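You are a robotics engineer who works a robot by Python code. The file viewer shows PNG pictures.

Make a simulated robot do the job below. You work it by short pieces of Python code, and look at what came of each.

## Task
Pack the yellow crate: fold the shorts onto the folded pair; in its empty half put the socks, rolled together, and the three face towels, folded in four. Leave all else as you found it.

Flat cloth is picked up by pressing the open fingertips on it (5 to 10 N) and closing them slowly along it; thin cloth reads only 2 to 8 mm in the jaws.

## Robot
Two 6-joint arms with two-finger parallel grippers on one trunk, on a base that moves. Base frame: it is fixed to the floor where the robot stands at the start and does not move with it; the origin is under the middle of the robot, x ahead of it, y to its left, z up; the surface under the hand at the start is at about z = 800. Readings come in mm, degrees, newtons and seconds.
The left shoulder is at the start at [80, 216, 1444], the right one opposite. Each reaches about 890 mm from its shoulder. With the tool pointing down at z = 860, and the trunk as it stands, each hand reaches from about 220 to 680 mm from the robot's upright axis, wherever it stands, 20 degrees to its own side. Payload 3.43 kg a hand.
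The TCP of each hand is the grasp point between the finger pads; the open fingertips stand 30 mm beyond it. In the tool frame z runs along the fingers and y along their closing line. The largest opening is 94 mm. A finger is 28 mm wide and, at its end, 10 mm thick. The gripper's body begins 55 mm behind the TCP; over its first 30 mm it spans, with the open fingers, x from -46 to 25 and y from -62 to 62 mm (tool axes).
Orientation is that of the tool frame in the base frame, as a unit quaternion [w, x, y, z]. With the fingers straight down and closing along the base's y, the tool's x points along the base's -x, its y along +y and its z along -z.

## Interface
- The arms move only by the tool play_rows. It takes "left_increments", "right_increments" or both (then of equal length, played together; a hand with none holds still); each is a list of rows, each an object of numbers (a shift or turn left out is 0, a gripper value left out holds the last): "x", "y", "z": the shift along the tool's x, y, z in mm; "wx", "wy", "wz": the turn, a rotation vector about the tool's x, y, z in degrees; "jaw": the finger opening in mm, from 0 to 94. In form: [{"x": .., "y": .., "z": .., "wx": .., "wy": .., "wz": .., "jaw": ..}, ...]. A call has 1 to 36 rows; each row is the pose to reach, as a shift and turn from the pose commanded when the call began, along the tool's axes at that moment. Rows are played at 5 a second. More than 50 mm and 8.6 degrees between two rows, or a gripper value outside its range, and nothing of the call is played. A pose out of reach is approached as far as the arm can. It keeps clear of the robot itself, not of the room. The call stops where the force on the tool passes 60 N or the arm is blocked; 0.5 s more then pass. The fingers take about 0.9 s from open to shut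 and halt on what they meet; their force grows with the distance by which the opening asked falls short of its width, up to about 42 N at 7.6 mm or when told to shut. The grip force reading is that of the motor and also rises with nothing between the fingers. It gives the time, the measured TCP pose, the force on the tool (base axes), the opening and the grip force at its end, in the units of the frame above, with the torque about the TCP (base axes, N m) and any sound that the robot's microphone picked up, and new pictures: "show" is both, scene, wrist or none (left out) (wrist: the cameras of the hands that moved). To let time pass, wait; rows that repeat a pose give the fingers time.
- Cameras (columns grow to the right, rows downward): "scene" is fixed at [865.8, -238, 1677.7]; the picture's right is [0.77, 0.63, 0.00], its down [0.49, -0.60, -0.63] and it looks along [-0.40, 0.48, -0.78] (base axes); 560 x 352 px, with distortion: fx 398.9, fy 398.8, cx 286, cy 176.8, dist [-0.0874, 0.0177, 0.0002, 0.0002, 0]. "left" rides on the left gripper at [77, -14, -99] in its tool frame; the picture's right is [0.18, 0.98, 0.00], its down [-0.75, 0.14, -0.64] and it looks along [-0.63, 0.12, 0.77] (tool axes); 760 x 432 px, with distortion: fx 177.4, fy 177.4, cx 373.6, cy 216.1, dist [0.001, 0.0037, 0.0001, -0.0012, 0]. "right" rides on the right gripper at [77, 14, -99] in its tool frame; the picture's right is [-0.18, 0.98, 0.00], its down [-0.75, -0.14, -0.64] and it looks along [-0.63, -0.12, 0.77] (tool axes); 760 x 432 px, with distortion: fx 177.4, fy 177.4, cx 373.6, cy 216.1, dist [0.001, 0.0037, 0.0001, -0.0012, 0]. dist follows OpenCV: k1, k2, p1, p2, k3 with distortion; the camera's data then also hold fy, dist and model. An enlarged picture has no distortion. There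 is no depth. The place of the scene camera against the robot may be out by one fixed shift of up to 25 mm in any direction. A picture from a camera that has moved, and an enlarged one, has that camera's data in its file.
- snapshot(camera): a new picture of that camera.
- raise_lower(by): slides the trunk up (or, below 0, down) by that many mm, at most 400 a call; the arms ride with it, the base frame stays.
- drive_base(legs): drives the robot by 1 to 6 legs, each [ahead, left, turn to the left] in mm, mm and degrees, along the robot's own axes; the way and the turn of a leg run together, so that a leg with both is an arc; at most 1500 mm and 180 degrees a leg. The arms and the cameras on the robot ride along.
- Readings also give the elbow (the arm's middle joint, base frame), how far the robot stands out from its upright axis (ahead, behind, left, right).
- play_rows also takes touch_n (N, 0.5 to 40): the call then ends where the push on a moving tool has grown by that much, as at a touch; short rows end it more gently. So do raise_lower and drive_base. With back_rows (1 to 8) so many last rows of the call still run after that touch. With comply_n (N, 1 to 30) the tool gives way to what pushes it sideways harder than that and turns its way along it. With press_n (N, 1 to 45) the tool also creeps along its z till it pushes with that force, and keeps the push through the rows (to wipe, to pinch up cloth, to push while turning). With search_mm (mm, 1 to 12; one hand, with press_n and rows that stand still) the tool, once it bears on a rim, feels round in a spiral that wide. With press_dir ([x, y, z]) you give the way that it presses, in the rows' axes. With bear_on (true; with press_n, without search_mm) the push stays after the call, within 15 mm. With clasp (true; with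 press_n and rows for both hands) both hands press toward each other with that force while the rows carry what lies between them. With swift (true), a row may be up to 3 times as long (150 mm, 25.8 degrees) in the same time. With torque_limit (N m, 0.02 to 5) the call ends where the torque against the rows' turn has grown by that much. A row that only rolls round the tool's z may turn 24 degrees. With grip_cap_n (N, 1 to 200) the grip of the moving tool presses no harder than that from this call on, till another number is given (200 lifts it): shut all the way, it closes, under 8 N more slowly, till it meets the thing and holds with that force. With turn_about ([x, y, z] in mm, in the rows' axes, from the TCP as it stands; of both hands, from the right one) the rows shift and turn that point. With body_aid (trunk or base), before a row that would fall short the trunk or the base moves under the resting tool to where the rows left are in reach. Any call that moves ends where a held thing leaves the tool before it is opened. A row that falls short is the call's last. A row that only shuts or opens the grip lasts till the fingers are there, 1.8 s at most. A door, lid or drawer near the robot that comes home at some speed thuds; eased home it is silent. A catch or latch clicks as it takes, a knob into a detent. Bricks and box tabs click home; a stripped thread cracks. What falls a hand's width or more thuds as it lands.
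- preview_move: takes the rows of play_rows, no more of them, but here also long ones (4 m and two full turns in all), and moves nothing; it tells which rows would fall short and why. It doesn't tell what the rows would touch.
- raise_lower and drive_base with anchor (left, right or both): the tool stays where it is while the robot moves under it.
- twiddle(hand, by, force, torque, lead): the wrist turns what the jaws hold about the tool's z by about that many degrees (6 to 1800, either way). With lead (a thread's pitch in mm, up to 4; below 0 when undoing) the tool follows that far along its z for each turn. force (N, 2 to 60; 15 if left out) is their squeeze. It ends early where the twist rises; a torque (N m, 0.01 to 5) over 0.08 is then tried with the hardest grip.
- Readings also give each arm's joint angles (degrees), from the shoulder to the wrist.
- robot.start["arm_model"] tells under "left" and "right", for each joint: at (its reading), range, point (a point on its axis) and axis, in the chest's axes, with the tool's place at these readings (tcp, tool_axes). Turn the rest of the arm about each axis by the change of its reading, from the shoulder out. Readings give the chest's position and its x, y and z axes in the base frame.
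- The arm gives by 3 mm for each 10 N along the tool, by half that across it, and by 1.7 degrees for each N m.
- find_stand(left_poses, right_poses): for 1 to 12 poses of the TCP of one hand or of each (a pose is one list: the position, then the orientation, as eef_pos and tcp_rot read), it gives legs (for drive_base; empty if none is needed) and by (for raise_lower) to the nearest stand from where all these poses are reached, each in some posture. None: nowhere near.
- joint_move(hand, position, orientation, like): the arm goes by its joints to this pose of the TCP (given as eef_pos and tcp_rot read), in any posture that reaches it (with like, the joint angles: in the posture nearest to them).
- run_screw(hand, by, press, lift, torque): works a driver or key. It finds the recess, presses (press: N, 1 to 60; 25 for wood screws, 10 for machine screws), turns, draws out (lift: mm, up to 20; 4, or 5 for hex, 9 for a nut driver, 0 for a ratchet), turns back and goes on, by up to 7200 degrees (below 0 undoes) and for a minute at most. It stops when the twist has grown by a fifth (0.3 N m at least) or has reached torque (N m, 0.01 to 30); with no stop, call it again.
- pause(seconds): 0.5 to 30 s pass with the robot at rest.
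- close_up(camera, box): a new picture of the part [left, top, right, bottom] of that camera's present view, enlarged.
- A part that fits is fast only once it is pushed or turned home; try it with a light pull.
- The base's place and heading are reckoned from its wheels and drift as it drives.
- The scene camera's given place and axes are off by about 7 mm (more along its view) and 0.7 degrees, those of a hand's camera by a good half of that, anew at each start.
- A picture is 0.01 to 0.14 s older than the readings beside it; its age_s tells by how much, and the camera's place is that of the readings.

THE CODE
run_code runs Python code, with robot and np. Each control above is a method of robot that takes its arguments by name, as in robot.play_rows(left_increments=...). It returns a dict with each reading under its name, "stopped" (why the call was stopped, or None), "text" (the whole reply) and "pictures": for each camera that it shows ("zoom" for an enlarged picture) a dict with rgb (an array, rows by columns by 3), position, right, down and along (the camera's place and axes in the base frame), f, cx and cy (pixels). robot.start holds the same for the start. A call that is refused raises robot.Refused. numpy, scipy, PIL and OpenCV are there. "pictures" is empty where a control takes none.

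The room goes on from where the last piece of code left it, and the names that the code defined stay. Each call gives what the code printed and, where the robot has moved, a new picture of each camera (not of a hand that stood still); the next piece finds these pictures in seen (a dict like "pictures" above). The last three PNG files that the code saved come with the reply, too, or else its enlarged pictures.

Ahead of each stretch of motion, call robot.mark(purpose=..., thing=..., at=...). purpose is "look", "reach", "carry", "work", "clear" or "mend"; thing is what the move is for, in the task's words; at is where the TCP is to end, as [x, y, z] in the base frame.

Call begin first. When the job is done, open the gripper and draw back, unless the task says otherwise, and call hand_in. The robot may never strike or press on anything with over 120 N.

Request:
begin()

```text
The code runs in /workdir/runs/start0.
clock: 0.0
left_eef_pos: [361.8, 415.5, 952.5]
left_tcp_rot: [0.0, 0.0, 1.0, 0.001]
left_contact_force: [0.0, 0.0, 0.0]
left_ft_torque: [0.0, 0.0, 0.0]
left_grip_width: 93.8
left_finger_force: 0.0
left_joint angles: [35.3, -0.4, 0.0, 110.8, -0.1, -110.3, -35.4]
left_elbow: [108.0, 236.0, 1082.0]
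right_eef_pos: [526.7, 70.3, 957.6]
right_tcp_rot: [0.0, 0.001, 1.0, 0.0]
right_contact_force: [0.0, 0.0, 0.0]
right_ft_torque: [0.0, 0.0, 0.0]
right_grip_width: 93.8
right_finger_force: 0.0
right_joint angles: [-32.6, 29.5, 0.0, 69.9, 0.0, -99.5, 32.8]
right_elbow: [258.0, -101.9, 1147.0]
trunk travel left (down, up): [-776.0, 64.0]
robot x, y, heading: [2.0, -1.2, -0.2]
stands out: [580.0, 330.0, 480.0, 310.0]
chest position: [0.3, 0.1, 1444.1]
chest axes: [[1.0, 0.0, -0.0002], [0.0, 1.0, -0.0001], [0.0002, 0.0001, 1.0]]
at 0 s; pictures: scene, right, left
```

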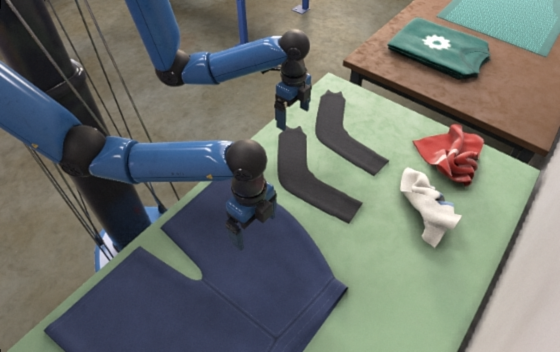

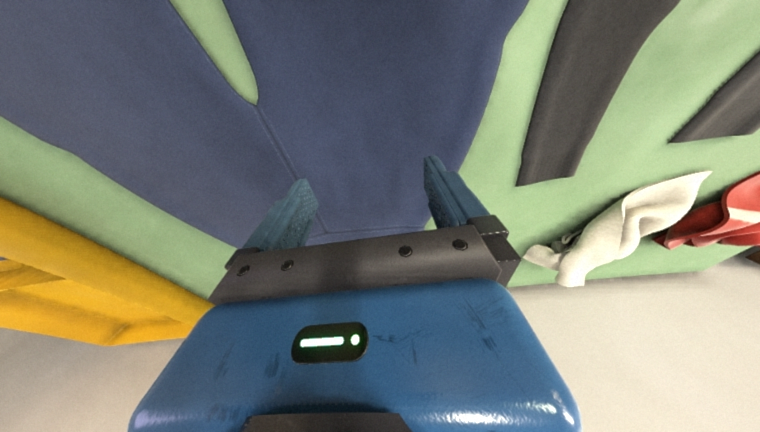

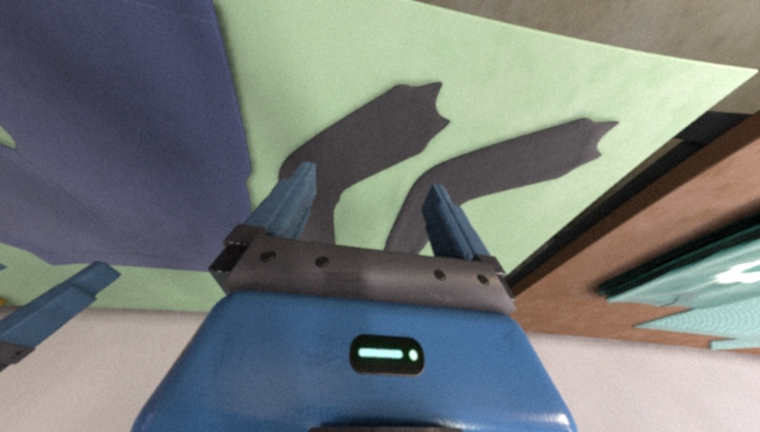

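```python
import cv2, json
from PIL import Image
print(robot.start.keys())
for k,v in robot.start.items():
    if k not in('pictures','text'): print(k, v)
for c,p in robot.start['pictures'].items():
    print(c,{k:(v if k!='rgb' else v.shape) for k,v in p.items()})
a=robot.close_up(camera='scene',box=[370,100,520,260])
Image.fromarray(a['pictures']['zoom']['rgb']).save('a.png')
print({k:(v if k!='rgb' else v.shape) for k,v in a['pictures']['zoom'].items()})
a=robot.close_up(camera='scene',box=[250,70,410,230])
Image.fromarray(a['pictures']['zoom']['rgb']).save('b.png')
a=robot.close_up(camera='scene',box=[20,150,370,352])
Image.fromarray(a['pictures']['zoom']['rgb']).save('c.png')
```

```text
dict_keys(['stopped', 'text', 'clock', 'left_eef_pos', 'left_tcp_rot', 'left_contact_force', 'left_ft_torque', 'left_grip_width', 'left_finger_force', 'left_joint angles', 'left_elbow', 'right_eef_pos', 'right_tcp_rot', 'right_contact_force', 'right_ft_torque', 'right_grip_width', 'right_finger_force', 'right_joint angles', 'right_elbow', 'trunk travel left (down, up)', 'robot x, y, heading', 'stands out', 'chest position', 'chest axes', 'pictures', 'arm_model'])
stopped None
clock 0.0
left_eef_pos [361.8, 415.5, 952.5]
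left_tcp_rot [0.0, 0.0, 1.0, 0.001]
left_contact_force [0.0, 0.0, 0.0]
left_ft_torque [0.0, 0.0, 0.0]
left_grip_width 93.8
left_finger_force 0.0
left_joint angles [35.3, -0.4, 0.0, 110.8, -0.1, -110.3, -35.4]
left_elbow [108.0, 236.0, 1082.0]
right_eef_pos [526.7, 70.3, 957.6]
right_tcp_rot [0.0, 0.001, 1.0, 0.0]
right_contact_force [0.0, 0.0, 0.0]
right_ft_torque [0.0, 0.0, 0.0]
right_grip_width 93.8
right_finger_force 0.0
right_joint angles [-32.6, 29.5, 0.0, 69.9, 0.0, -99.5, 32.8]
right_elbow [258.0, -101.9, 1147.0]
trunk travel left (down, up) [-776.0, 64.0]
robot x, y, heading [2.0, -1.2, -0.2]
stands out [580.0, 330.0, 480.0, 310.0]
chest position [0.3, 0.1, 1444.1]
chest axes [[1.0, 0.0, -0.0002], [0.0, 1.0, -0.0001], [0.0002, 0.0001, 1.0]]
arm_model {'left': {'at': [35.32, -0.4, 0.0, 110.83, -0.06, -110.35, -35.39], 'range': [[-107.0, 107.0], [-66.0, 124.0], [0.0, 0.0], [2.0, 147.0], [-164.0, 164.0], [-115.0, 115.0], [-172.0, 172.0]], 'point': [[79.7, 215.5, 102.1], [79.7, 215.5, 0.2], [79.1, 215.1, -108.5], [107.9, 235.4, -362.4], [196.2, 298.0, -361.6], [361.3, 414.9, -286.2], [361.3, 415.1, -356.2]], 'axis': [[-0.0002, -0.0001, 1.0], [0.5781, -0.816, 0.0], [0.0, 0.0, 0.0], [0.5781, -0.816, 0.0], [-0.7646, -0.5417, -0.3493], [0.5784, -0.8158, -0.0009], [-0.0009, -0.0017, 1.0]], 'slides': [False, False, False, False, False, False, False], 'tcp': [361.4, 415.3, -491.2], 'tool_axes': [[-1.0, 0.0009, -0.0009], [0.0009, 1.0, 0.0017], [0.0009, 0.0017, -1.0]]}, 'right': {'at': [-32.62, 29.53, 0.0, 69.94, 0.0, -99.47, 32.75], 'range': [[-107.0, 107.0], [-66.0, 124.0], [0.0, 0.0], [2.0, 147.0], [-164.0, 164.0], [-115.0, 115.0], [-172.0, 172.0]], 'point': [[79.7, -215.8, 102.1], [79.7, -215.8, 0.2], [124.9, -186.9, -94.4], [257.3, -102.1, -296.9], [346.9, -44.8, -316.6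], [526.3, 70.1, -281.1], [526.3, 70.1, -351.1]], 'axis': [[0.0002, 0.0001, -1.0], [0.5391, -0.8422, 0.0], [0.0, 0.0, 0.0], [0.5391, -0.8422, 0.0], [0.8307, 0.5318, 0.1647], [0.5391, -0.8422, 0.0], [0.0002, 0.0001, -1.0]], 'slides': [False, False, False, False, False, False, False], 'tcp': [526.3, 70.1, -486.1], 'tool_axes': [[-1.0, 0.0022, -0.0002], [0.0022, 1.0, 0.0001], [0.0002, 0.0001, -1.0]]}}
scene {'position': array([ 865.8, -238. , 1677.7]), 'right': array([0.7726, 0.6349, 0.    ]), 'down': array([ 0.4946, -0.6018, -0.627 ]), 'along': array([-0.3981,  0.4844, -0.779 ]), 'f': 398.9, 'cx': 286.0, 'cy': 176.8, 'fy': 398.8, 'dist': array([-0.0874,  0.0177,  0.0002,  0.0002,  0.    ]), 'model': 'radial', 'age_s': 0.097, 'rgb': (352, 560, 3)}
right {'position': array([ 448.9,   85.2, 1056.6]), 'right': array([0.1851, 0.9827, 0.0013]), 'down': array([ 0.7529, -0.1427,  0.6424]), 'along': array([ 0.6315, -0.1179, -0.7663]), 'f': 177.4, 'cx': 373.6, 'cy': 216.1, 'fy': 177.4, 'dist': array([ 0.001 ,  0.0037,  0.0001, -0.0012,  0.    ]), 'model': 'radial', 'age_s': 0.089, 'rgb': (432, 760, 3)}
left {'position': array([ 284.4,  400. , 1052.3]), 'right': array([-0.1844,  0.9829,  0.0024]), 'down': array([0.7524, 0.1396, 0.6437]), 'along': array([ 0.6323,  0.1204, -0.7653]), 'f': 177.4, 'cx': 373.6, 'cy': 216.1, 'fy': 177.4, 'dist': array([ 0.001 ,  0.0037,  0.0001, -0.0012,  0.    ]), 'model': 'radial', 'age_s': 0.093, 'rgb': (432, 760, 3)}
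{'position': array([ 865.8, -238. , 1677.7]), 'right': array([0.7726, 0.6349, 0.    ]), 'down': array([ 0.4946, -0.6018, -0.627 ]), 'along': array([-0.3981,  0.4844, -0.779 ]), 'f': 843.7, 'cx': -65.1, 'cy': 168.0, 'age_s': 0.097, 'rgb': (350, 560, 3)}
at 0 s; pictures: a.png, b.png, c.png
```

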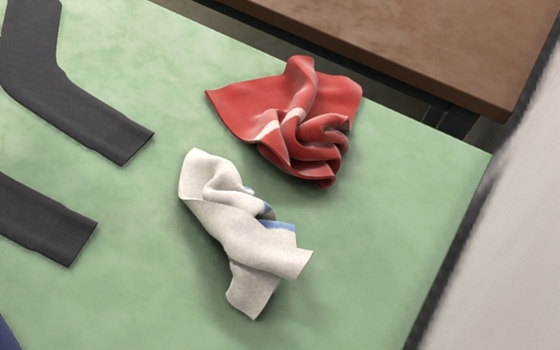

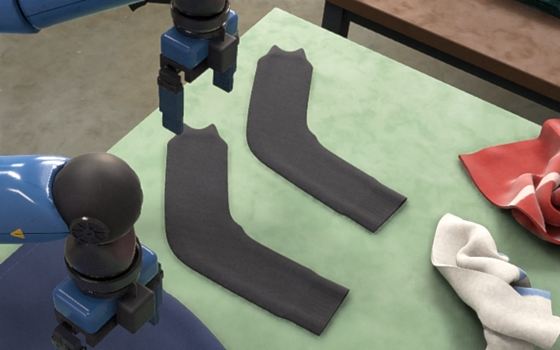

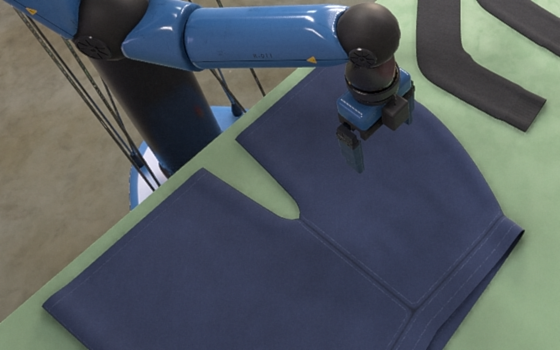

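```python
from scipy.spatial.transform import Rotation as Rot
def cam_K(p):
    return np.array([[p['f'],0,p['cx']],[0,p.get('fy',p['f']),p['cy']],[0,0,1.]])
def cam_D(p):
    return np.array(p['dist'],float) if 'dist' in p and p['dist'] is not None else np.zeros(5)
def cam_R(p): return np.array([p['right'],p['down'],p['along']])
def proj(p,X):
    X=np.atleast_2d(np.array(X,float))
    Xc=(X-p['position'])@cam_R(p).T
    z=Xc[:,2].copy(); z[z<1]=np.nan
    x=Xc[:,0]/z;y=Xc[:,1]/z
    k1,k2,p1,p2,k3=cam_D(p)
    r2=x*x+y*y
    if k1<-0.05: 
        x=np.where(r2>1.2,np.nan,x)
    d=1+k1*r2+k2*r2**2+k3*r2**3
    xd=x*d+2*p1*x*y+p2*(r2+2*x*x); yd=y*d+p1*(r2+2*y*y)+2*p2*x*y
    return np.stack([p['f']*xd+p['cx'],p.get('fy',p['f'])*yd+p['cy']],1)
def ray(p,uv):
    n=cv2.undistortPoints(np.array(uv,float).reshape(-1,1,2),cam_K(p),cam_D(p)).reshape(-1,2)
    d=np.c_[n,np.ones(len(n))]@cam_R(p)
    return d/np.linalg.norm(d,axis=1)[:,None]
def hit(p,uv,z=800):
    d=ray(p,uv); t=(z-p['position'][2])/d[:,2]
    return (p['position']+d*t[:,None]).round(1)
def tri(obs):
    A=np.zeros((3,3));b=np.zeros(3)
    for p,uv in obs:
        d=ray(p,uv)[0];M=np.eye(3)-np.outer(d,d);A+=M;b+=M@p['position']
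    X=np.linalg.solve(A,b)
    return X.round(1),[round(float(np.linalg.norm(np.cross(X-p['position'],ray(p,uv)[0]))),1) for p,uv in obs]
def topview(p,xr,yr,z=800,s=1.0,grid=50,name=None,pts=None):
    # up = +x, left = +y
    H=int((xr[1]-xr[0])*s);W=int((yr[1]-yr[0])*s)
    xs=xr[1]-(np.arange(H)+.5)/s; ys=yr[1]-(np.arange(W)+.5)/s
    X,Y=np.meshgrid(xs,ys,indexing='ij')
    uv=proj(p,np.c_[X.ravel(),Y.ravel(),np.full(X.size,z)])
    uv=np.nan_to_num(uv,nan=-100).clip(-1000,5000).reshape(H,W,2).astype(np.float32)
    im=cv2.remap(p['rgb'],uv[...,0],uv[...,1],cv2.INTER_CUBIC)
    if grid:
        ov=im.copy()
        for x in range(int(np.ceil(xr[0]/grid))*grid,int(xr[1]),grid):
            r=int((xr[1]-x)*s);cv2.line(ov,(0,r),(W,r),(255,255,255),1)
        for y in range(int(np.ceil(yr[0]/grid))*grid,int(yr[1]),grid):
            c=int((yr[1]-y)*s);cv2.line(ov,(c,0),(c,H),(255,255,255),1)
        im=cv2.addWeighted(ov,.25,im,.75,0)
        st=grid if grid*s>=45 else grid*2
        for x in range(int(np.ceil(xr[0]/st))*st,int(xr[1]),st):
            r=int((xr[1]-x)*s);cv2.putText(im,str(x),(2,r-2),0,.4,(255,255,0),1)
        for y in range(int(np.ceil(yr[0]/st))*st,int(yr[1]),st):
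            c=int((yr[1]-y)*s);cv2.putText(im,str(y),(c+2,12),0,.4,(0,255,255),1)
    if pts is not None:
        for q in pts: cv2.circle(im,(int((yr[1]-q[1])*s),int((xr[1]-q[0])*s)),4,(255,0,255),1)
    if name: Image.fromarray(im).save(name)
    return im
S0=robot.start['pictures']
topview(S0['scene'],(150,1000),(-450,850),name='a.png',s=0.9)
topview(S0['right'],(150,1100),(-800,600),name='b.png',s=0.8)
topview(S0['left'],(150,1100),(-300,1100),name='c.png',s=0.8)
```

```text
at 0 s; pictures: a.png, b.png, c.png
```

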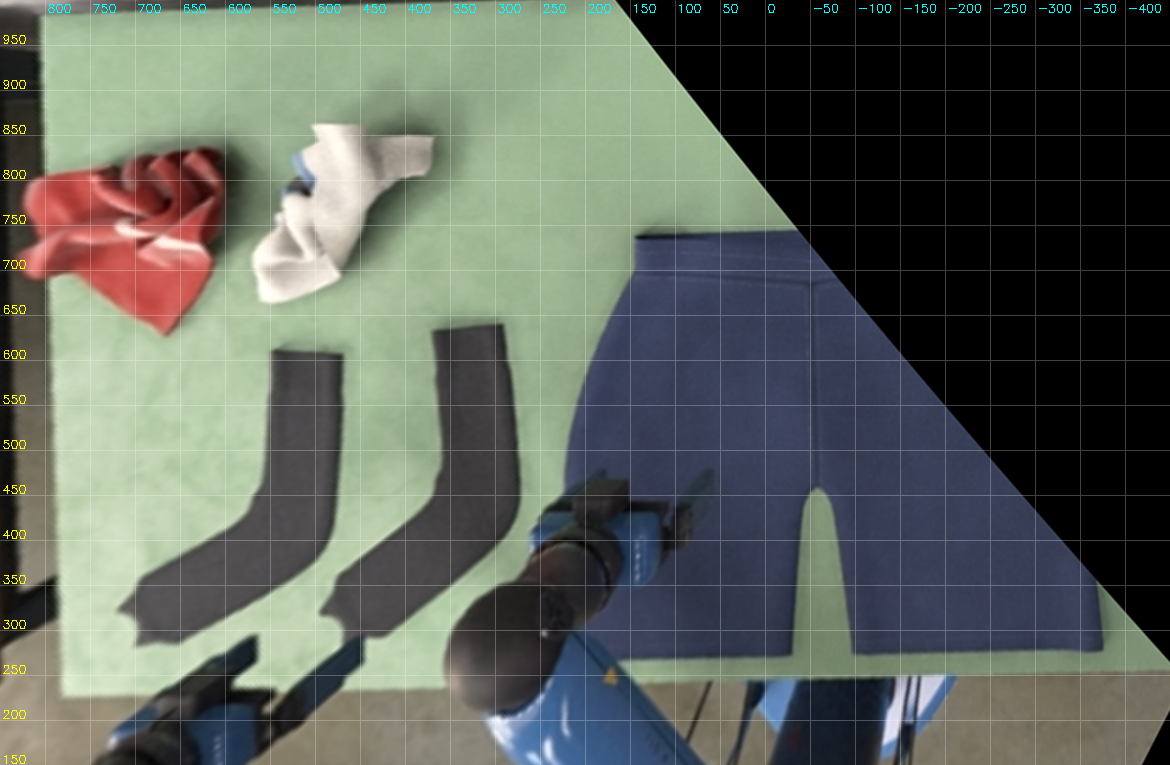

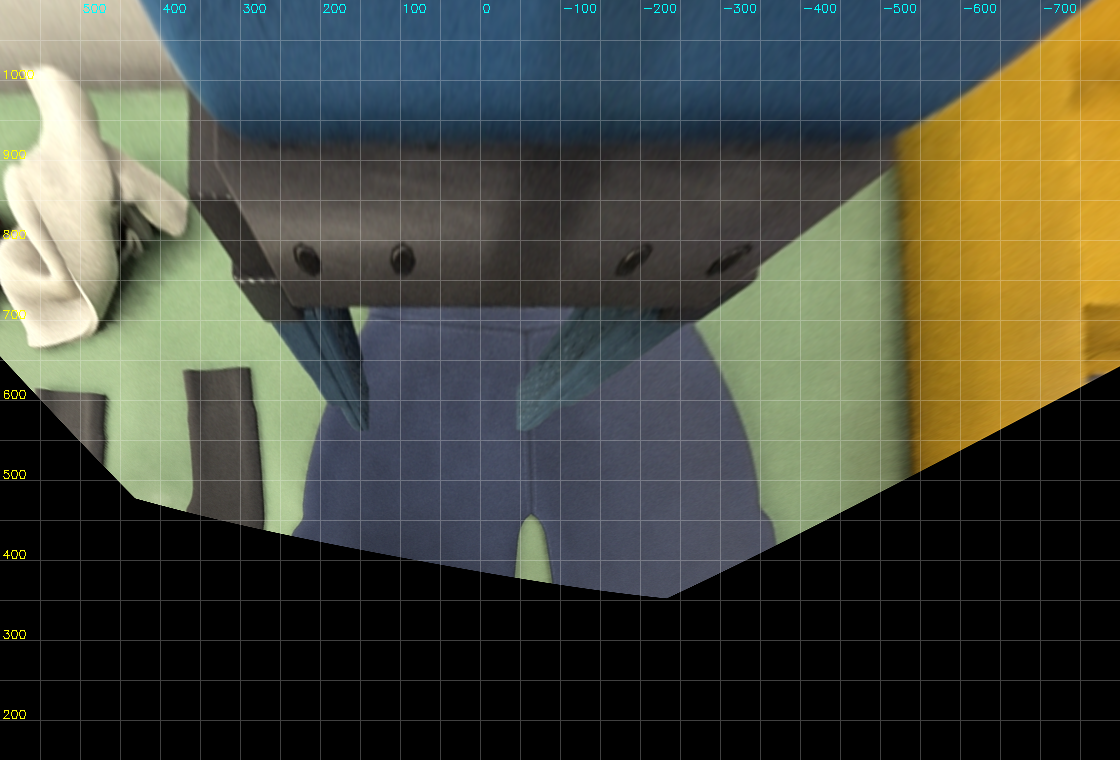

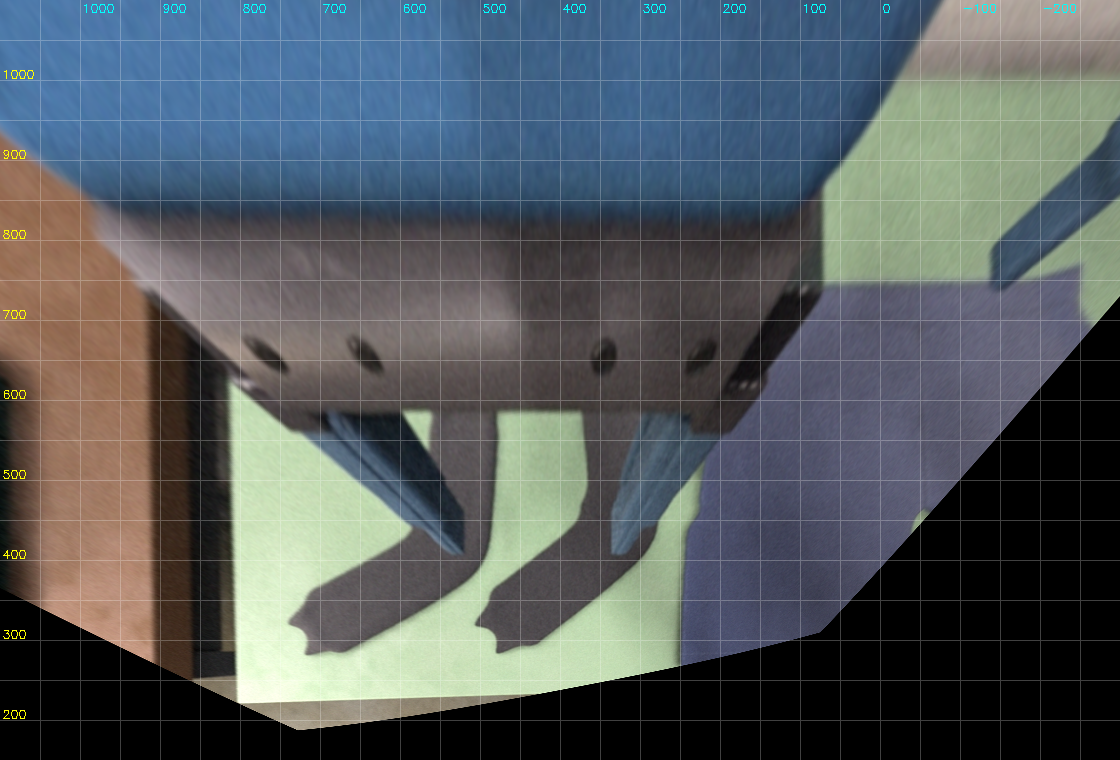

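```python
def zoom(cam,box,name=None):
    p=robot.close_up(camera=cam,box=box)['pictures']['zoom']
    if name: Image.fromarray(p['rgb']).save(name)
    return p
za=zoom('right',[510,150,760,300],'a.png')
zb=zoom('right',[0,180,260,360],'b.png')
zc=zoom('scene',[390,160,480,250],'c.png')
```

```text
at 0 s; pictures: a.png, b.png, c.png
```

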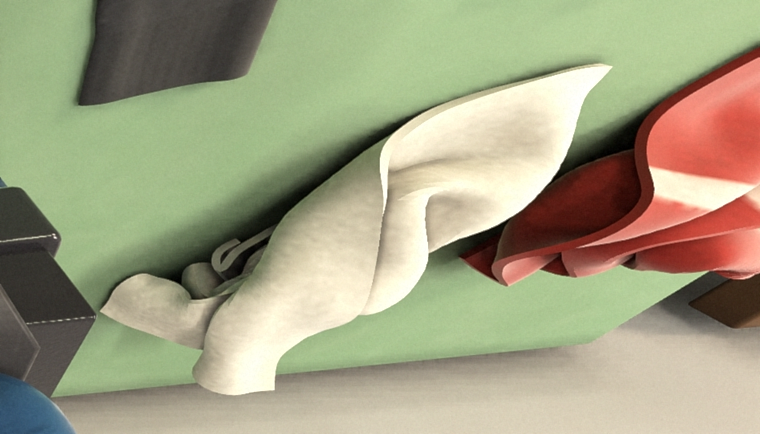

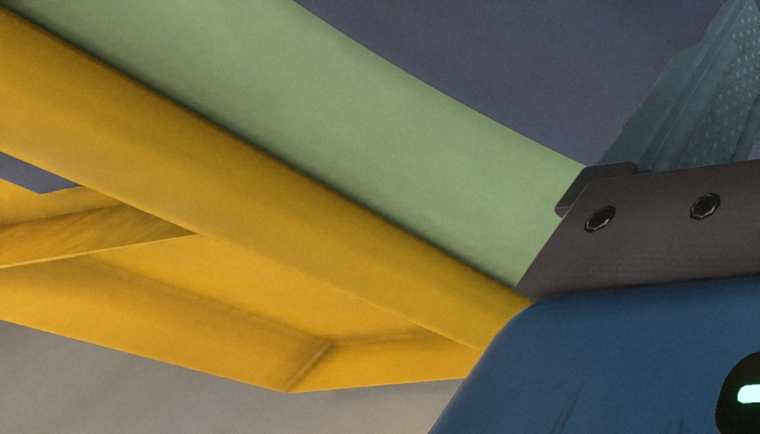

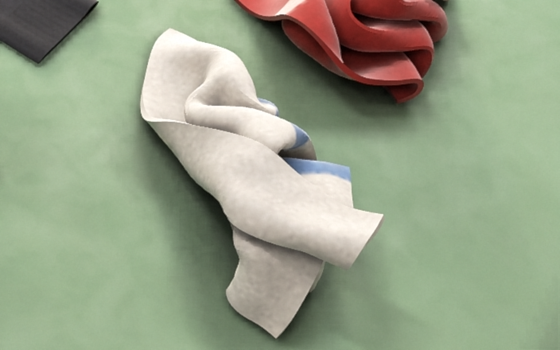

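```python
print(tri([(za,(275,390)),(zc,(383,214))]))
print(tri([(za,(195,378)),(zc,(352,265))]))
print(tri([(za,(102,312)),(zc,(277,337))]))
print(tri([(za,(612,67)),(zc,(168,30))]))
print(tri([(za,(385,148)),(zc,(145,120))]))
zd=zoom('scene',[370,0,560,110],'a.png')
ze=zoom('left',[560,180,760,370],'b.png')
zf=zoom('right',[510,210,610,300],'c.png')
```

```text
(array([862.7, 444. , 869.4]), [0.5, 0.5])
(array([864. , 405. , 855.8]), [2.1, 2.1])
(array([849. , 367.2, 801.9]), [0.6, 0.6])
(array([666.7, 557.1, 802.8]), [1.8, 1.8])
(array([697.2, 464. , 810.2]), [1.1, 1.1])
at 0 s; pictures: a.png, b.png, c.png
```

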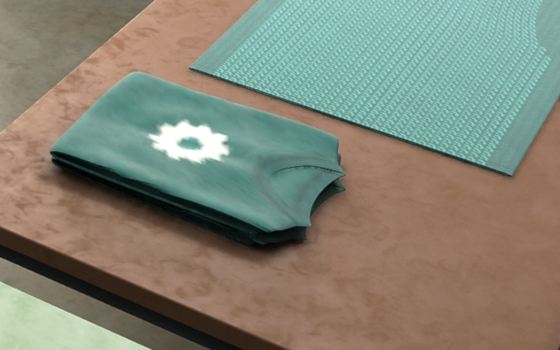

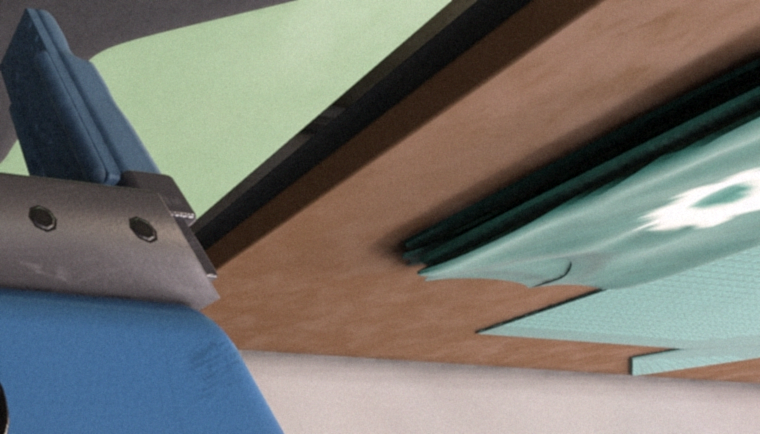

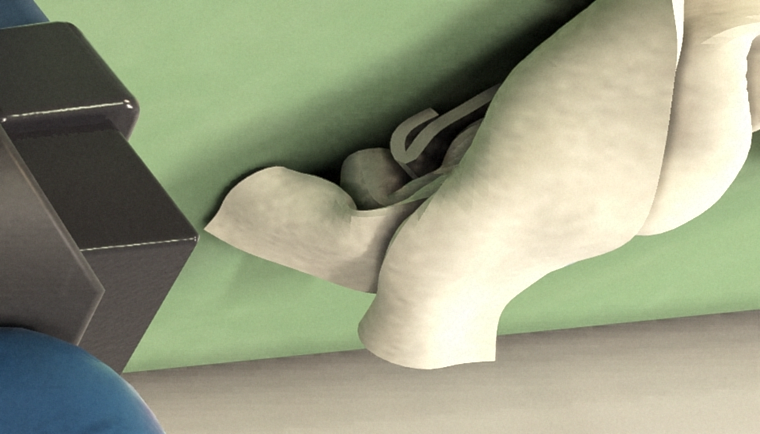

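```python
from scipy.optimize import least_squares
AM=robot.start['arm_model']
def fk(h,q,allpts=False):
    m=AM[h];R=np.eye(3);t=np.zeros(3);P=[]
    for i in range(7):
        p=np.array(m['point'][i]);a=np.array(m['axis'][i])
        P.append(R@p+t)
        if i==2: continue
        Ri=Rot.from_rotvec(a/np.linalg.norm(a)*np.radians(q[i]-m['at'][i])).as_matrix()
        t=R@(p-Ri@p)+t;R=R@Ri
    X=R@np.array(m['tcp'])+t;Q=R@np.array(m['tool_axes']).T
    return (X,Q,np.array(P)) if allpts else (X,Q)
def Rz(a): return Rot.from_euler('z',a,degrees=True).as_matrix()
def Rx(a): return Rot.from_euler('x',a,degrees=True).as_matrix()
def Ry(a): return Rot.from_euler('y',a,degrees=True).as_matrix()
RD=np.diag([-1.,1,-1])
def ori(yaw=0,lean=0,ldir=0):
    # fingers down, turned by yaw about base z; then fingers lean by 'lean' deg toward base azimuth ldir
    ax=np.array([np.sin(np.radians(ldir)),-np.cos(np.radians(ldir)),0])
    return Rot.from_rotvec(ax*np.radians(lean)).as_matrix()@Rz(yaw)@RD
def ik(h,X,Q,stand=(0,0,0,1444),q0=None):
    m=AM[h];B=Rz(stand[2]);Xc=B.T@(np.array(X,float)-[stand[0],stand[1],stand[3]]);Qc=B.T@Q
    idx=[0,1,3,4,5,6];lo=np.array([m['range'][i][0] for i in idx]);hi=np.array([m['range'][i][1] for i in idx])
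    def full(v):
        q=np.zeros(7);q[idx]=v;return q
    def f(v):
        x,R=fk(h,full(v));return np.r_[x-Xc,Rot.from_matrix(R@Qc.T).as_rotvec()*300]
    v0=np.array(m['at'] if q0 is None else q0)[idx].clip(lo+.5,hi-.5)
    r=least_squares(f,v0,bounds=(lo,hi),max_nfev=60)
    q=full(r.x);x,R,P=fk(h,q,True)
    P=P@B.T+[stand[0],stand[1],stand[3]]
    return q,float(np.linalg.norm(r.fun)),P
print(ori(0,30,0)[:,2])
np.set_printoptions(suppress=True,precision=1,linewidth=160)
for cz in (1444,1344,1244):
  for x in (280,330,500,600,650,700,740):
    q,e,P=ik('right',(x,-216,830),ori(),(0,0,0,cz));print(cz,x,q,round(e,1),P[3])
zoom('scene',[0,0,260,280],'a.png');
```

```text
[ 0.5        0.        -0.8660254]
1444 280 [  0.1 -23.9   0.  109.2  -0.  -85.3  -0.1] 0.0 [ -33.5 -215.6 1097.9]
1444 330 [  0.1 -16.2   0.  103.7  -0.  -87.5  -0.1] 0.0 [  14.3 -215.7 1085.8]
1444 500 [  0.   11.1   0.   74.5  -0.  -85.7  -0. ] 0.0 [ 186.1 -215.8 1095.7]
1444 600 [  0.   32.3   0.   41.8  -0.  -74.1  -0. ] 0.0 [ 304.7 -215.9 1157.7]
1444 650 [  0.   48.3   0.   12.5  -0.  -59.3  -0. ] 15.6 [ 374.8 -215.9 1230.5]
1444 700 [  0.   50.    0.   12.5  -0.  -57.8  -0. ] 51.7 [ 381.1 -215.9 1239.6]
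1444 740 [  0.   51.3   0.   12.5  -0.  -56.6  -0. ] 81.2 [ 385.6 -215.9 1246.2]
1344 280 [   0.1  -24.6    0.   127.7   -0.  -103.1   -0.1] 0.0 [ -37.7 -215.6  999.3]
1344 330 [   0.1  -16.2    0.   121.7   -0.  -105.5   -0.1] 0.0 [  14.1 -215.7  985.8]
1344 500 [   0.    10.6    0.    93.3   -0.  -103.9   -0. ] 0.0 [ 182.8 -215.8  994.8]
1344 600 [  0.   27.6   0.   68.2  -0.  -95.7  -0. ] 0.0 [ 280.3 -215.8 1040.1]
1344 650 [  0.   38.4   0.   49.6  -0.  -88.   -0. ] 0.0 [ 333.9 -215.9 1083.2]
1344 700 [  0.   57.6   0.   12.5  -0.  -69.3  -0. ] 7.7 [ 405.5 -215.9 1181.1]
1344 740 [  0.   58.6   0.   12.5  -0.  -67.3  -0. ] 38.5 [ 408.3 -215.9 1186.9]
1244 280 [   0.1  -24.2    0.   142.8   -0.  -115.    -0.1] 25.8 [ -35.  -215.6  898.4]
1244 330 [   0.1  -16.1    0.   135.9   -0.  -115.    -0.1] 34.2 [  14.7 -215.7  885.7]
1244 500 [   0.    13.     0.   105.2   -0.  -115.    -0. ] 25.2 [ 197.3 -215.8  899.4]
1244 600 [   0.    29.9    0.    82.5   -0.  -112.4   -0. ] 0.0 [ 292.2 -215.8  948.3]
1244 650 [   0.    38.5    0.    67.4   -0.  -105.9   -0. ] 0.0 [ 334.4 -215.9  983.7]
1244 700 [  0.   49.8   0.   46.3  -0.  -96.1  -0. ] 0.0 [ 380.3 -215.9 1038.3]
1244 740 [  0.   66.5   0.   12.5  -0.  -78.3  -0. ] 7.2 [ 426.9 -215.9 1133.8]
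at 0 s; pictures: a.png
```

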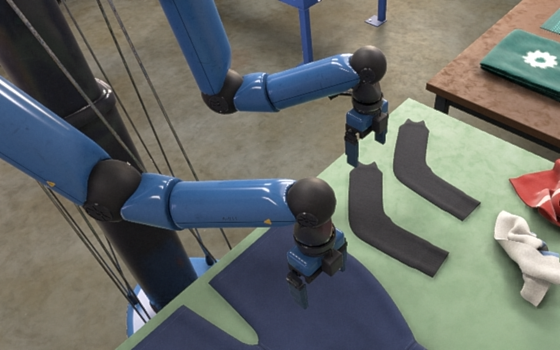

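```python
b=hit(zb,(330,343),806)[0];print('far right inner bottom',b)
for z in (880,900,920,940): print(z,hit(zb,[(287,391),(0,321),(460,379),(0,152),(480,349),(0,268),(198,234)],z).tolist())
print('left bottom',hit(zb,[(0,5),(535,303)],800))
print('blue',hit(zb,[(40,194),(78,186)],830))

from scipy.interpolate import PchipInterpolator
from scipy.spatial.transform import Slerp
ST=dict(robot.start)
CMD={}
def q2R(q): return Rot.from_quat([q[1],q[2],q[3],q[0]]).as_matrix()
def R2q(R):
    x,y,z,w=Rot.from_matrix(R).as_quat();return [float(w),float(x),float(y),float(z)]
def pos(h): return np.array(ST[h+'_eef_pos'],float)
def rot(h): return q2R(ST[h+'_tcp_rot'])
def sync(hs=('left','right')):
    for h in hs: CMD[h]=[pos(h),rot(h),CMD[h][2] if h in CMD else 94.]
sync()
def stand(): 
    s=ST['robot x, y, heading'];return (s[0],s[1],s[2],ST['chest position'][2])
def upd(r,quiet=False):
    for k,v in r.items():
        if k!='pictures': ST[k]=v
    if not quiet: rep()
    return r
def rep():
    print('t',ST['clock'],'stop:',ST['stopped'],'| stand',stand())
    for h in('left','right'):
        print(' ',h,ST[h+'_eef_pos'],'z',rot(h)[:,2].round(2).tolist(),'y',rot(h)[:,1].round(2).tolist(),'F',ST[h+'_contact_force'],'jaw',ST[h+'_grip_width'],ST[h+'_finger_force'],'q',ST[h+'_joint angles'])
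def row(h,X,Q,jaw=None):
    X0,Q0,_=CMD[h];d=Q0.T@(np.array(X,float)-X0);w=np.degrees(Rot.from_matrix(Q0.T@Q).as_rotvec())
    r=dict(x=float(d[0]),y=float(d[1]),z=float(d[2]),wx=float(w[0]),wy=float(w[1]),wz=float(w[2]))
    if jaw is not None: r['jaw']=float(np.clip(jaw,0,94))
    return r
def plan(wps,v=35.,w=6.5,n=None,start=None):
    # wps: {hand:[(X,Q,jaw),...]}, equal counts; returns {hand:[(X,Q,jaw)...]} on one smooth, eased time base
    W={}
    for h,l in wps.items():
        cur=list(start[h]) if start else list(CMD[h]);L=[tuple(cur)]
        for p in l:
            p=list(p)+[None]*(3-len(p))
            cur=[cur[0] if p[0] is None else np.array(p[0],float),cur[1] if p[1] is None else p[1],cur[2] if p[2] is None else p[2]]
            L.append(tuple(cur))
        W[h]=L
    m=len(next(iter(W.values())))
    dt=[max(max(np.linalg.norm(L[i+1][0]-L[i][0])/v,np.degrees(Rot.from_matrix(L[i][1].T@L[i+1][1]).magnitude())/w,abs(L[i+1][2]-L[i][2])/25.,.3) for L in W.values()) for i in range(m-1)]
    T=np.r_[0,np.cumsum(dt)]
    N=n or int(np.ceil(T[-1]+1.5))
    while True:
        sp=np.minimum(1,np.minimum(np.arange(N)+.8,N-np.arange(N)-.3)/2.2);s=np.cumsum(sp)/sp.sum()*T[-1];s[-1]=T[-1];s=s.clip(0,T[-1])
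        out={};ok=True
        for h,L in W.items():
            P=PchipInterpolator(T,np.array([p[0] for p in L]))(s);Qs=Slerp(T,Rot.from_matrix([p[1] for p in L]))(s)
            J=np.interp(s,T,[p[2] for p in L])
            out[h]=[(P[i],Qs[i].as_matrix(),J[i]) for i in range(N)]
            pp=[L[0]]+out[h]
            for a,b in zip(pp,pp[1:]):
                if np.linalg.norm(a[0]-b[0])>48 or np.degrees(Rot.from_matrix(a[1].T@b[1]).magnitude())>8.3: ok=False
        if ok: return out
        N+=1
def rows_of(tr,jaws=True):
    kw={}
    for h,L in tr.items():
        last=CMD[h][2];rs=[]
        for X,Q,j in L:
            rs.append(row(h,X,Q,j if abs(j-last)>1e-6 else None));last=j
        kw[h+'_increments']=rs
    return kw
def preview(tr):
    N=len(next(iter(tr.values())));k=int(np.ceil(N/36))
    t={h:(L[k-1::k] if N%k==0 else L[k-1::k]+[L[-1]])[-36:] for h,L in tr.items()}
    print(robot.preview_move(**rows_of(t))['text'])
def play(tr,quiet=False,**kw):
    N=len(next(iter(tr.values())));k=int(np.ceil(N/36));c=int(np.ceil(N/k))
    for i in range(0,N,c):
        t={h:L[i:i+c] for h,L in tr.items()}
        r=robot.play_rows(**rows_of(t),**kw);upd(r,True)
        for h,L in t.items():
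            CMD[h]=list(L[-1])
            if r['stopped'] or 'press_n' in kw or np.linalg.norm(pos(h)-L[-1][0])>6:
                if not r['stopped'] and 'press_n' not in kw: print('off by',h,pos(h)-L[-1][0])
                sync([h])
        if r['stopped']: break
    if not quiet: rep()
    return r
def go(L=None,R=None,v=35.,w=6.5,n=None,dry=False,**kw):
    wps={}
    if L: wps['left']=L
    if R: wps['right']=R
    tr=plan(wps,v,w,n)
    if dry: preview(tr);return tr
    return play(tr,**kw)
tr=go(R=[((470,-250,1030),ori(0,8,0)),((480,-560,1075),ori(0,15,-20))],dry=True)
```

```text
far right inner bottom [ 985.2 -911.   806. ]
880 [[949.2, -840.0, 880.0], [720.7, -873.6, 880.0], [951.4, -579.8, 880.0], [541.2, -499.5, 880.0], [871.3, -475.0, 880.0], [644.9, -715.6, 880.0], [635.3, -493.8, 880.0]]
900 [[892.6, -735.2, 900.0], [689.9, -765.1, 900.0], [894.5, -504.5, 900.0], [530.7, -433.3, 900.0], [823.5, -411.5, 900.0], [622.7, -625.0, 900.0], [614.1, -428.2, 900.0]]
920 [[835.9, -630.4, 920.0], [659.1, -656.5, 920.0], [837.6, -429.2, 920.0], [520.3, -367.0, 920.0], [775.7, -348.1, 920.0], [600.5, -534.3, 920.0], [593.0, -362.7, 920.0]]
940 [[779.2, -525.7, 940.0], [628.3, -547.9, 940.0], [780.7, -353.9, 940.0], [509.8, -300.8, 940.0], [727.8, -284.7, 940.0], [578.3, -443.6, 940.0], [571.9, -297.1, 940.0]]
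left bottom [[ 476.1 -541.4  800. ]
 [ 935.7 -522.7  800. ]]
blue [[ 613.2 -713.5  830. ]
 [ 610.9 -665.7  830. ]]
every row is in reach
at 0 s; pictures: scene
```

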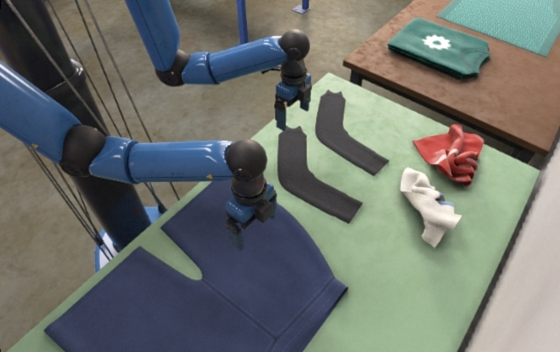

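```python
robot.mark(purpose='look',thing='yellow crate and folded pair',at=[400,-570,1070])
r=go(R=[((470,-250,1020),ori(0,8,0)),((400,-570,1070),ori(0,12,-10))])
def snap(c): return robot.snapshot(camera=c)['pictures'][c]
P1=snap('right')
topview(P1,(200,1050),(-1050,0),z=830,name='a.png',s=1);
```

```text
off by right [ 48.7 212.6 -34.2]
t 3.3 stop: None | stand (2.0, -1.2, -0.2, 1444.1)
  left [361.9, 415.3, 952.4] z [0.0, 0.0, -1.0] y [0.0, 1.0, 0.0] F [-0.5, 1.0, -0.7] jaw 93.8 0.1 q [35.3, -0.4, 0.0, 110.7, -0.1, -110.3, -35.4]
  right [448.7, -357.4, 1035.8] z [0.17, -0.01, -0.99] y [0.0, 1.0, -0.01] F [0.4, -0.3, 0.4] jaw 93.8 0.1 q [22.7, 6.7, 0.0, 117.8, 3.5, -115.1, -21.0]
at 3 s; pictures: scene, right, a.png
```

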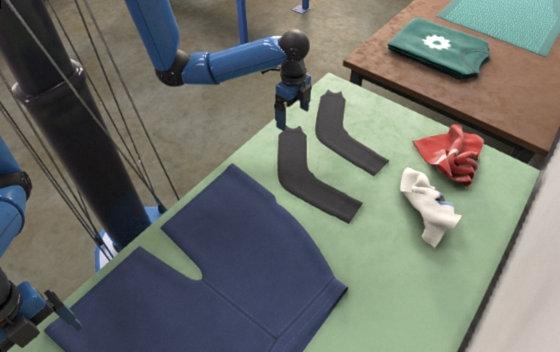

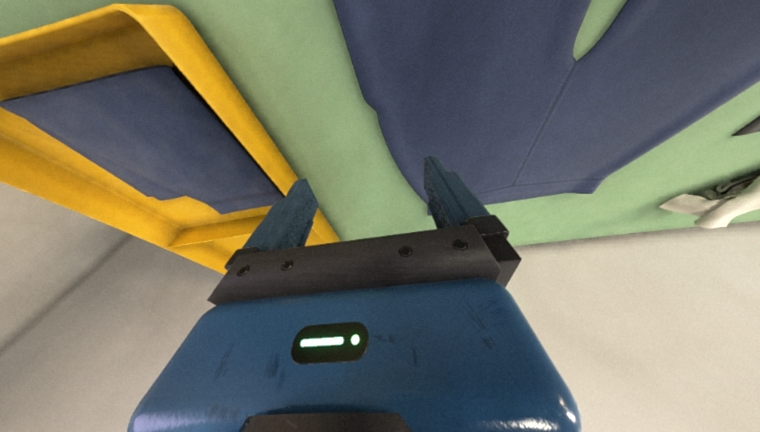

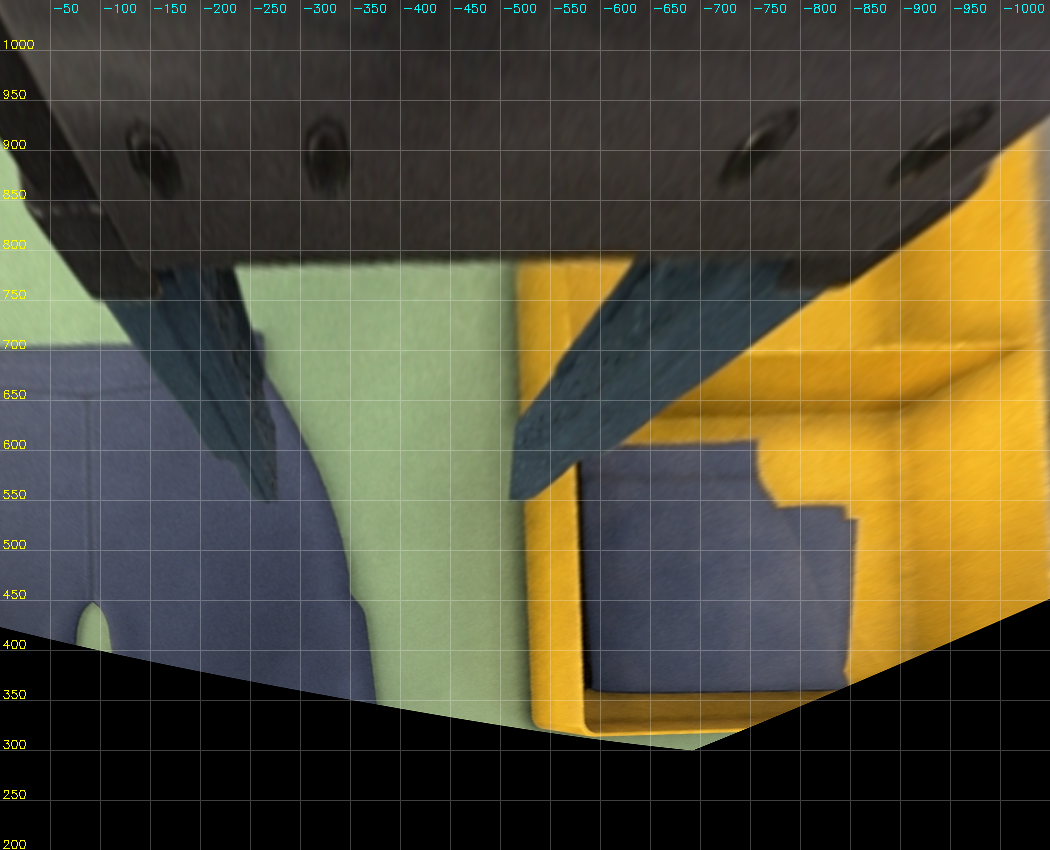

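```python
print(r['text'])
zg=zoom('right',[0,0,350,290],'a.png')
zh=zoom('right',[330,0,760,250],'b.png')
zi=zoom('right',[640,140,760,240],'c.png')
```

```text
clock: 3.3
left_eef_pos: [361.9, 415.3, 952.4]
left_tcp_rot: [0.0, 0.0, 1.0, 0.001]
left_contact_force: [-0.5, 1.0, -0.7]
left_ft_torque: [-0.23, 0.05, -0.02]
left_grip_width: 93.8
left_finger_force: 0.1
left_joint angles: [35.3, -0.4, 0.0, 110.7, -0.1, -110.3, -35.4]
left_elbow: [108.0, 236.0, 1082.0]
right_eef_pos: [448.7, -357.4, 1035.8]
right_tcp_rot: [0.085, 0.0, 0.996, -0.006]
right_contact_force: [0.4, -0.3, 0.4]
right_ft_torque: [0.1, 0.11, 0.1]
right_grip_width: 93.8
right_finger_force: 0.1
right_joint angles: [22.7, 6.7, 0.0, 117.8, 3.5, -115.1, -21.0]
right_elbow: [153.0, -246.0, 1089.0]
right hand out of reach, approached as far as the arm can: row 14 (row 14: joint 5 at its end (1 is at the shoulder); short by 12.0 mm and 0.0 degrees)
right joints allow a turn about the tool's z of: [190.0, -150.0]
trunk travel left (down, up): [-776.0, 64.0]
robot x, y, heading: [2.0, -1.2, -0.2]
stands out: [480.0, 330.0, 480.0, 420.0]
chest position: [0.2, -0.3, 1444.1]
chest axes: [[1.0, 0.0, -0.0001], [0.0, 1.0, 0.0002], [0.0001, -0.0002, 1.0]]
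at 3 s; pictures: a.png, b.png, c.png
```

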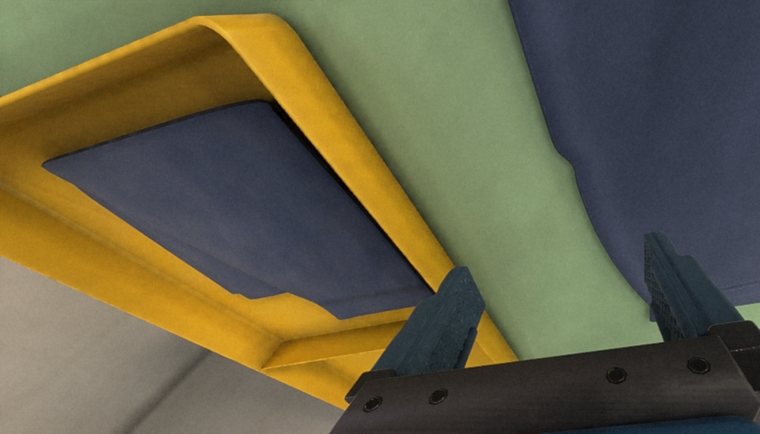

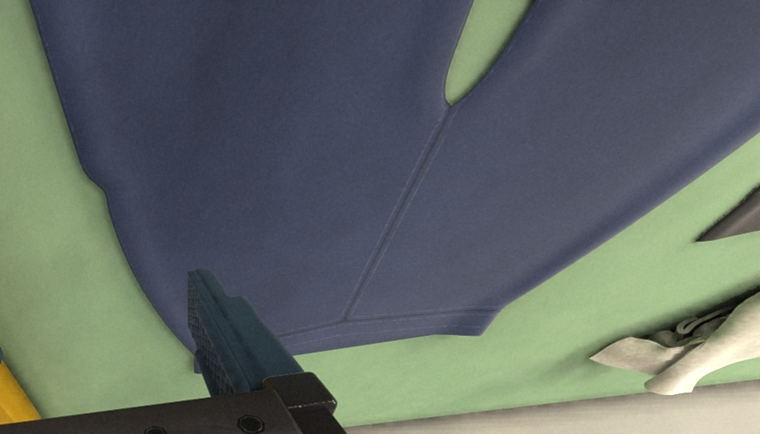

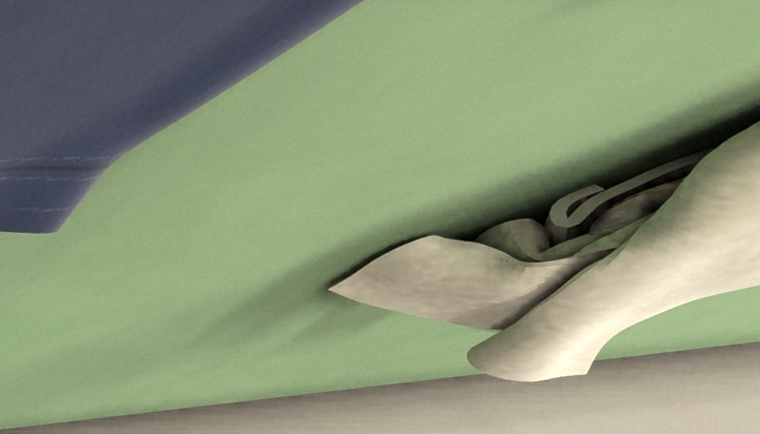

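```python
print('pair waist corner',tri([(zg,(338,319)),(zb,(40,194))]))
for z in (860,870,880):
    print(z,'rim left',hit(zg,[(205,24),(380,262)],z).tolist(),hit(zb,[(0,152),(480,349)],z).tolist())
    print(z,'rim right',hit(zg,[(0,258),(345,408)],z).tolist(),hit(zb,[(0,321),(287,391)],z).tolist())
    print(z,'div top',hit(zg,[(265,369),(385,347)],z).tolist(),hit(zb,[(0,268),(198,234)],z).tolist())
    print(z,'rim near',hit(zg,[(0,102),(190,22)],z).tolist())
print('floor',hit(zg,[(280,341),(405,322),(0,182),(270,14),(300,40),(515,355)],803).tolist())
print('pair',hit(zg,[(43,162),(270,103),(432,293),(338,319),(250,298)],830).tolist())
print('crotch',tri([(P1,(576,61)),(S0['right'],(258,104)),(S0['scene'],(201,280))]))
print('waist L',tri([(zi,(57,232)),(S0['scene'],(347,289))]))
Sc=snap('scene')
a=topview(Sc,(200,800),(-420,320),z=803,s=1.4,name='a.png')
a=topview(zh,(200,800),(-420,320),z=803,s=1.4,name='b.png')
```

```text
pair waist corner (array([ 628.5, -789.9,  807.9]), [0.6, 0.6])
860 rim left [[321.6, -564.9, 860.0], [505.7, -586.6, 860.0]] [[551.6, -565.7, 860.0], [919.2, -538.4, 860.0]]
860 rim right [[419.7, -987.9, 860.0], [852.0, -951.1, 860.0]] [[751.4, -982.2, 860.0], [1005.9, -944.8, 860.0]]
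860 div top [[672.9, -950.4, 860.0], [657.2, -697.5, 860.0]] [[667.1, -806.3, 860.0], [656.4, -559.4, 860.0]]
860 rim near [[325.5, -755.3, 860.0], [319.3, -573.0, 860.0]]
870 rim left [[322.9, -556.3, 870.0], [499.9, -577.2, 870.0]] [[546.4, -532.6, 870.0], [895.3, -506.7, 870.0]]
870 rim right [[417.2, -963.0, 870.0], [832.9, -927.7, 870.0]] [[736.1, -927.9, 870.0], [977.5, -892.4, 870.0]]
870 div top [[660.7, -927.0, 870.0], [645.6, -683.8, 870.0]] [[656.0, -761.0, 870.0], [645.8, -526.6, 870.0]]
870 rim near [[326.7, -739.4, 870.0], [320.7, -564.1, 870.0]]
880 rim left [[324.2, -547.7, 880.0], [494.1, -567.8, 880.0]] [[541.2, -499.5, 880.0], [871.3, -475.0, 880.0]]
880 rim right [[414.7, -938.2, 880.0], [813.8, -904.3, 880.0]] [[720.7, -873.6, 880.0], [949.2, -840.0, 880.0]]
880 div top [[648.4, -903.6, 880.0], [634.0, -670.1, 880.0]] [[644.9, -715.6, 880.0], [635.3, -493.8, 880.0]]
880 rim near [[327.8, -723.5, 880.0], [322.0, -555.2, 880.0]]
floor [[664.4, -953.9, 803.0], [662.8, -688.6, 803.0], [366.2, -962.5, 803.0], [319.0, -559.8, 803.0], [334.7, -550.2, 803.0], [806.0, -532.5, 803.0]]
pair [[360.2, -840.8, 830.0], [362.6, -590.2, 830.0], [586.4, -580.2, 830.0], [608.3, -757.5, 830.0], [542.9, -842.1, 830.0]]
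crotch (array([458.6, -61.7, 796. ]), [1.6, 1.6, 1.9])
waist L (array([741. , 133.5, 812.2]), [0.8, 0.8])
at 3 s; pictures: a.png, b.png
```

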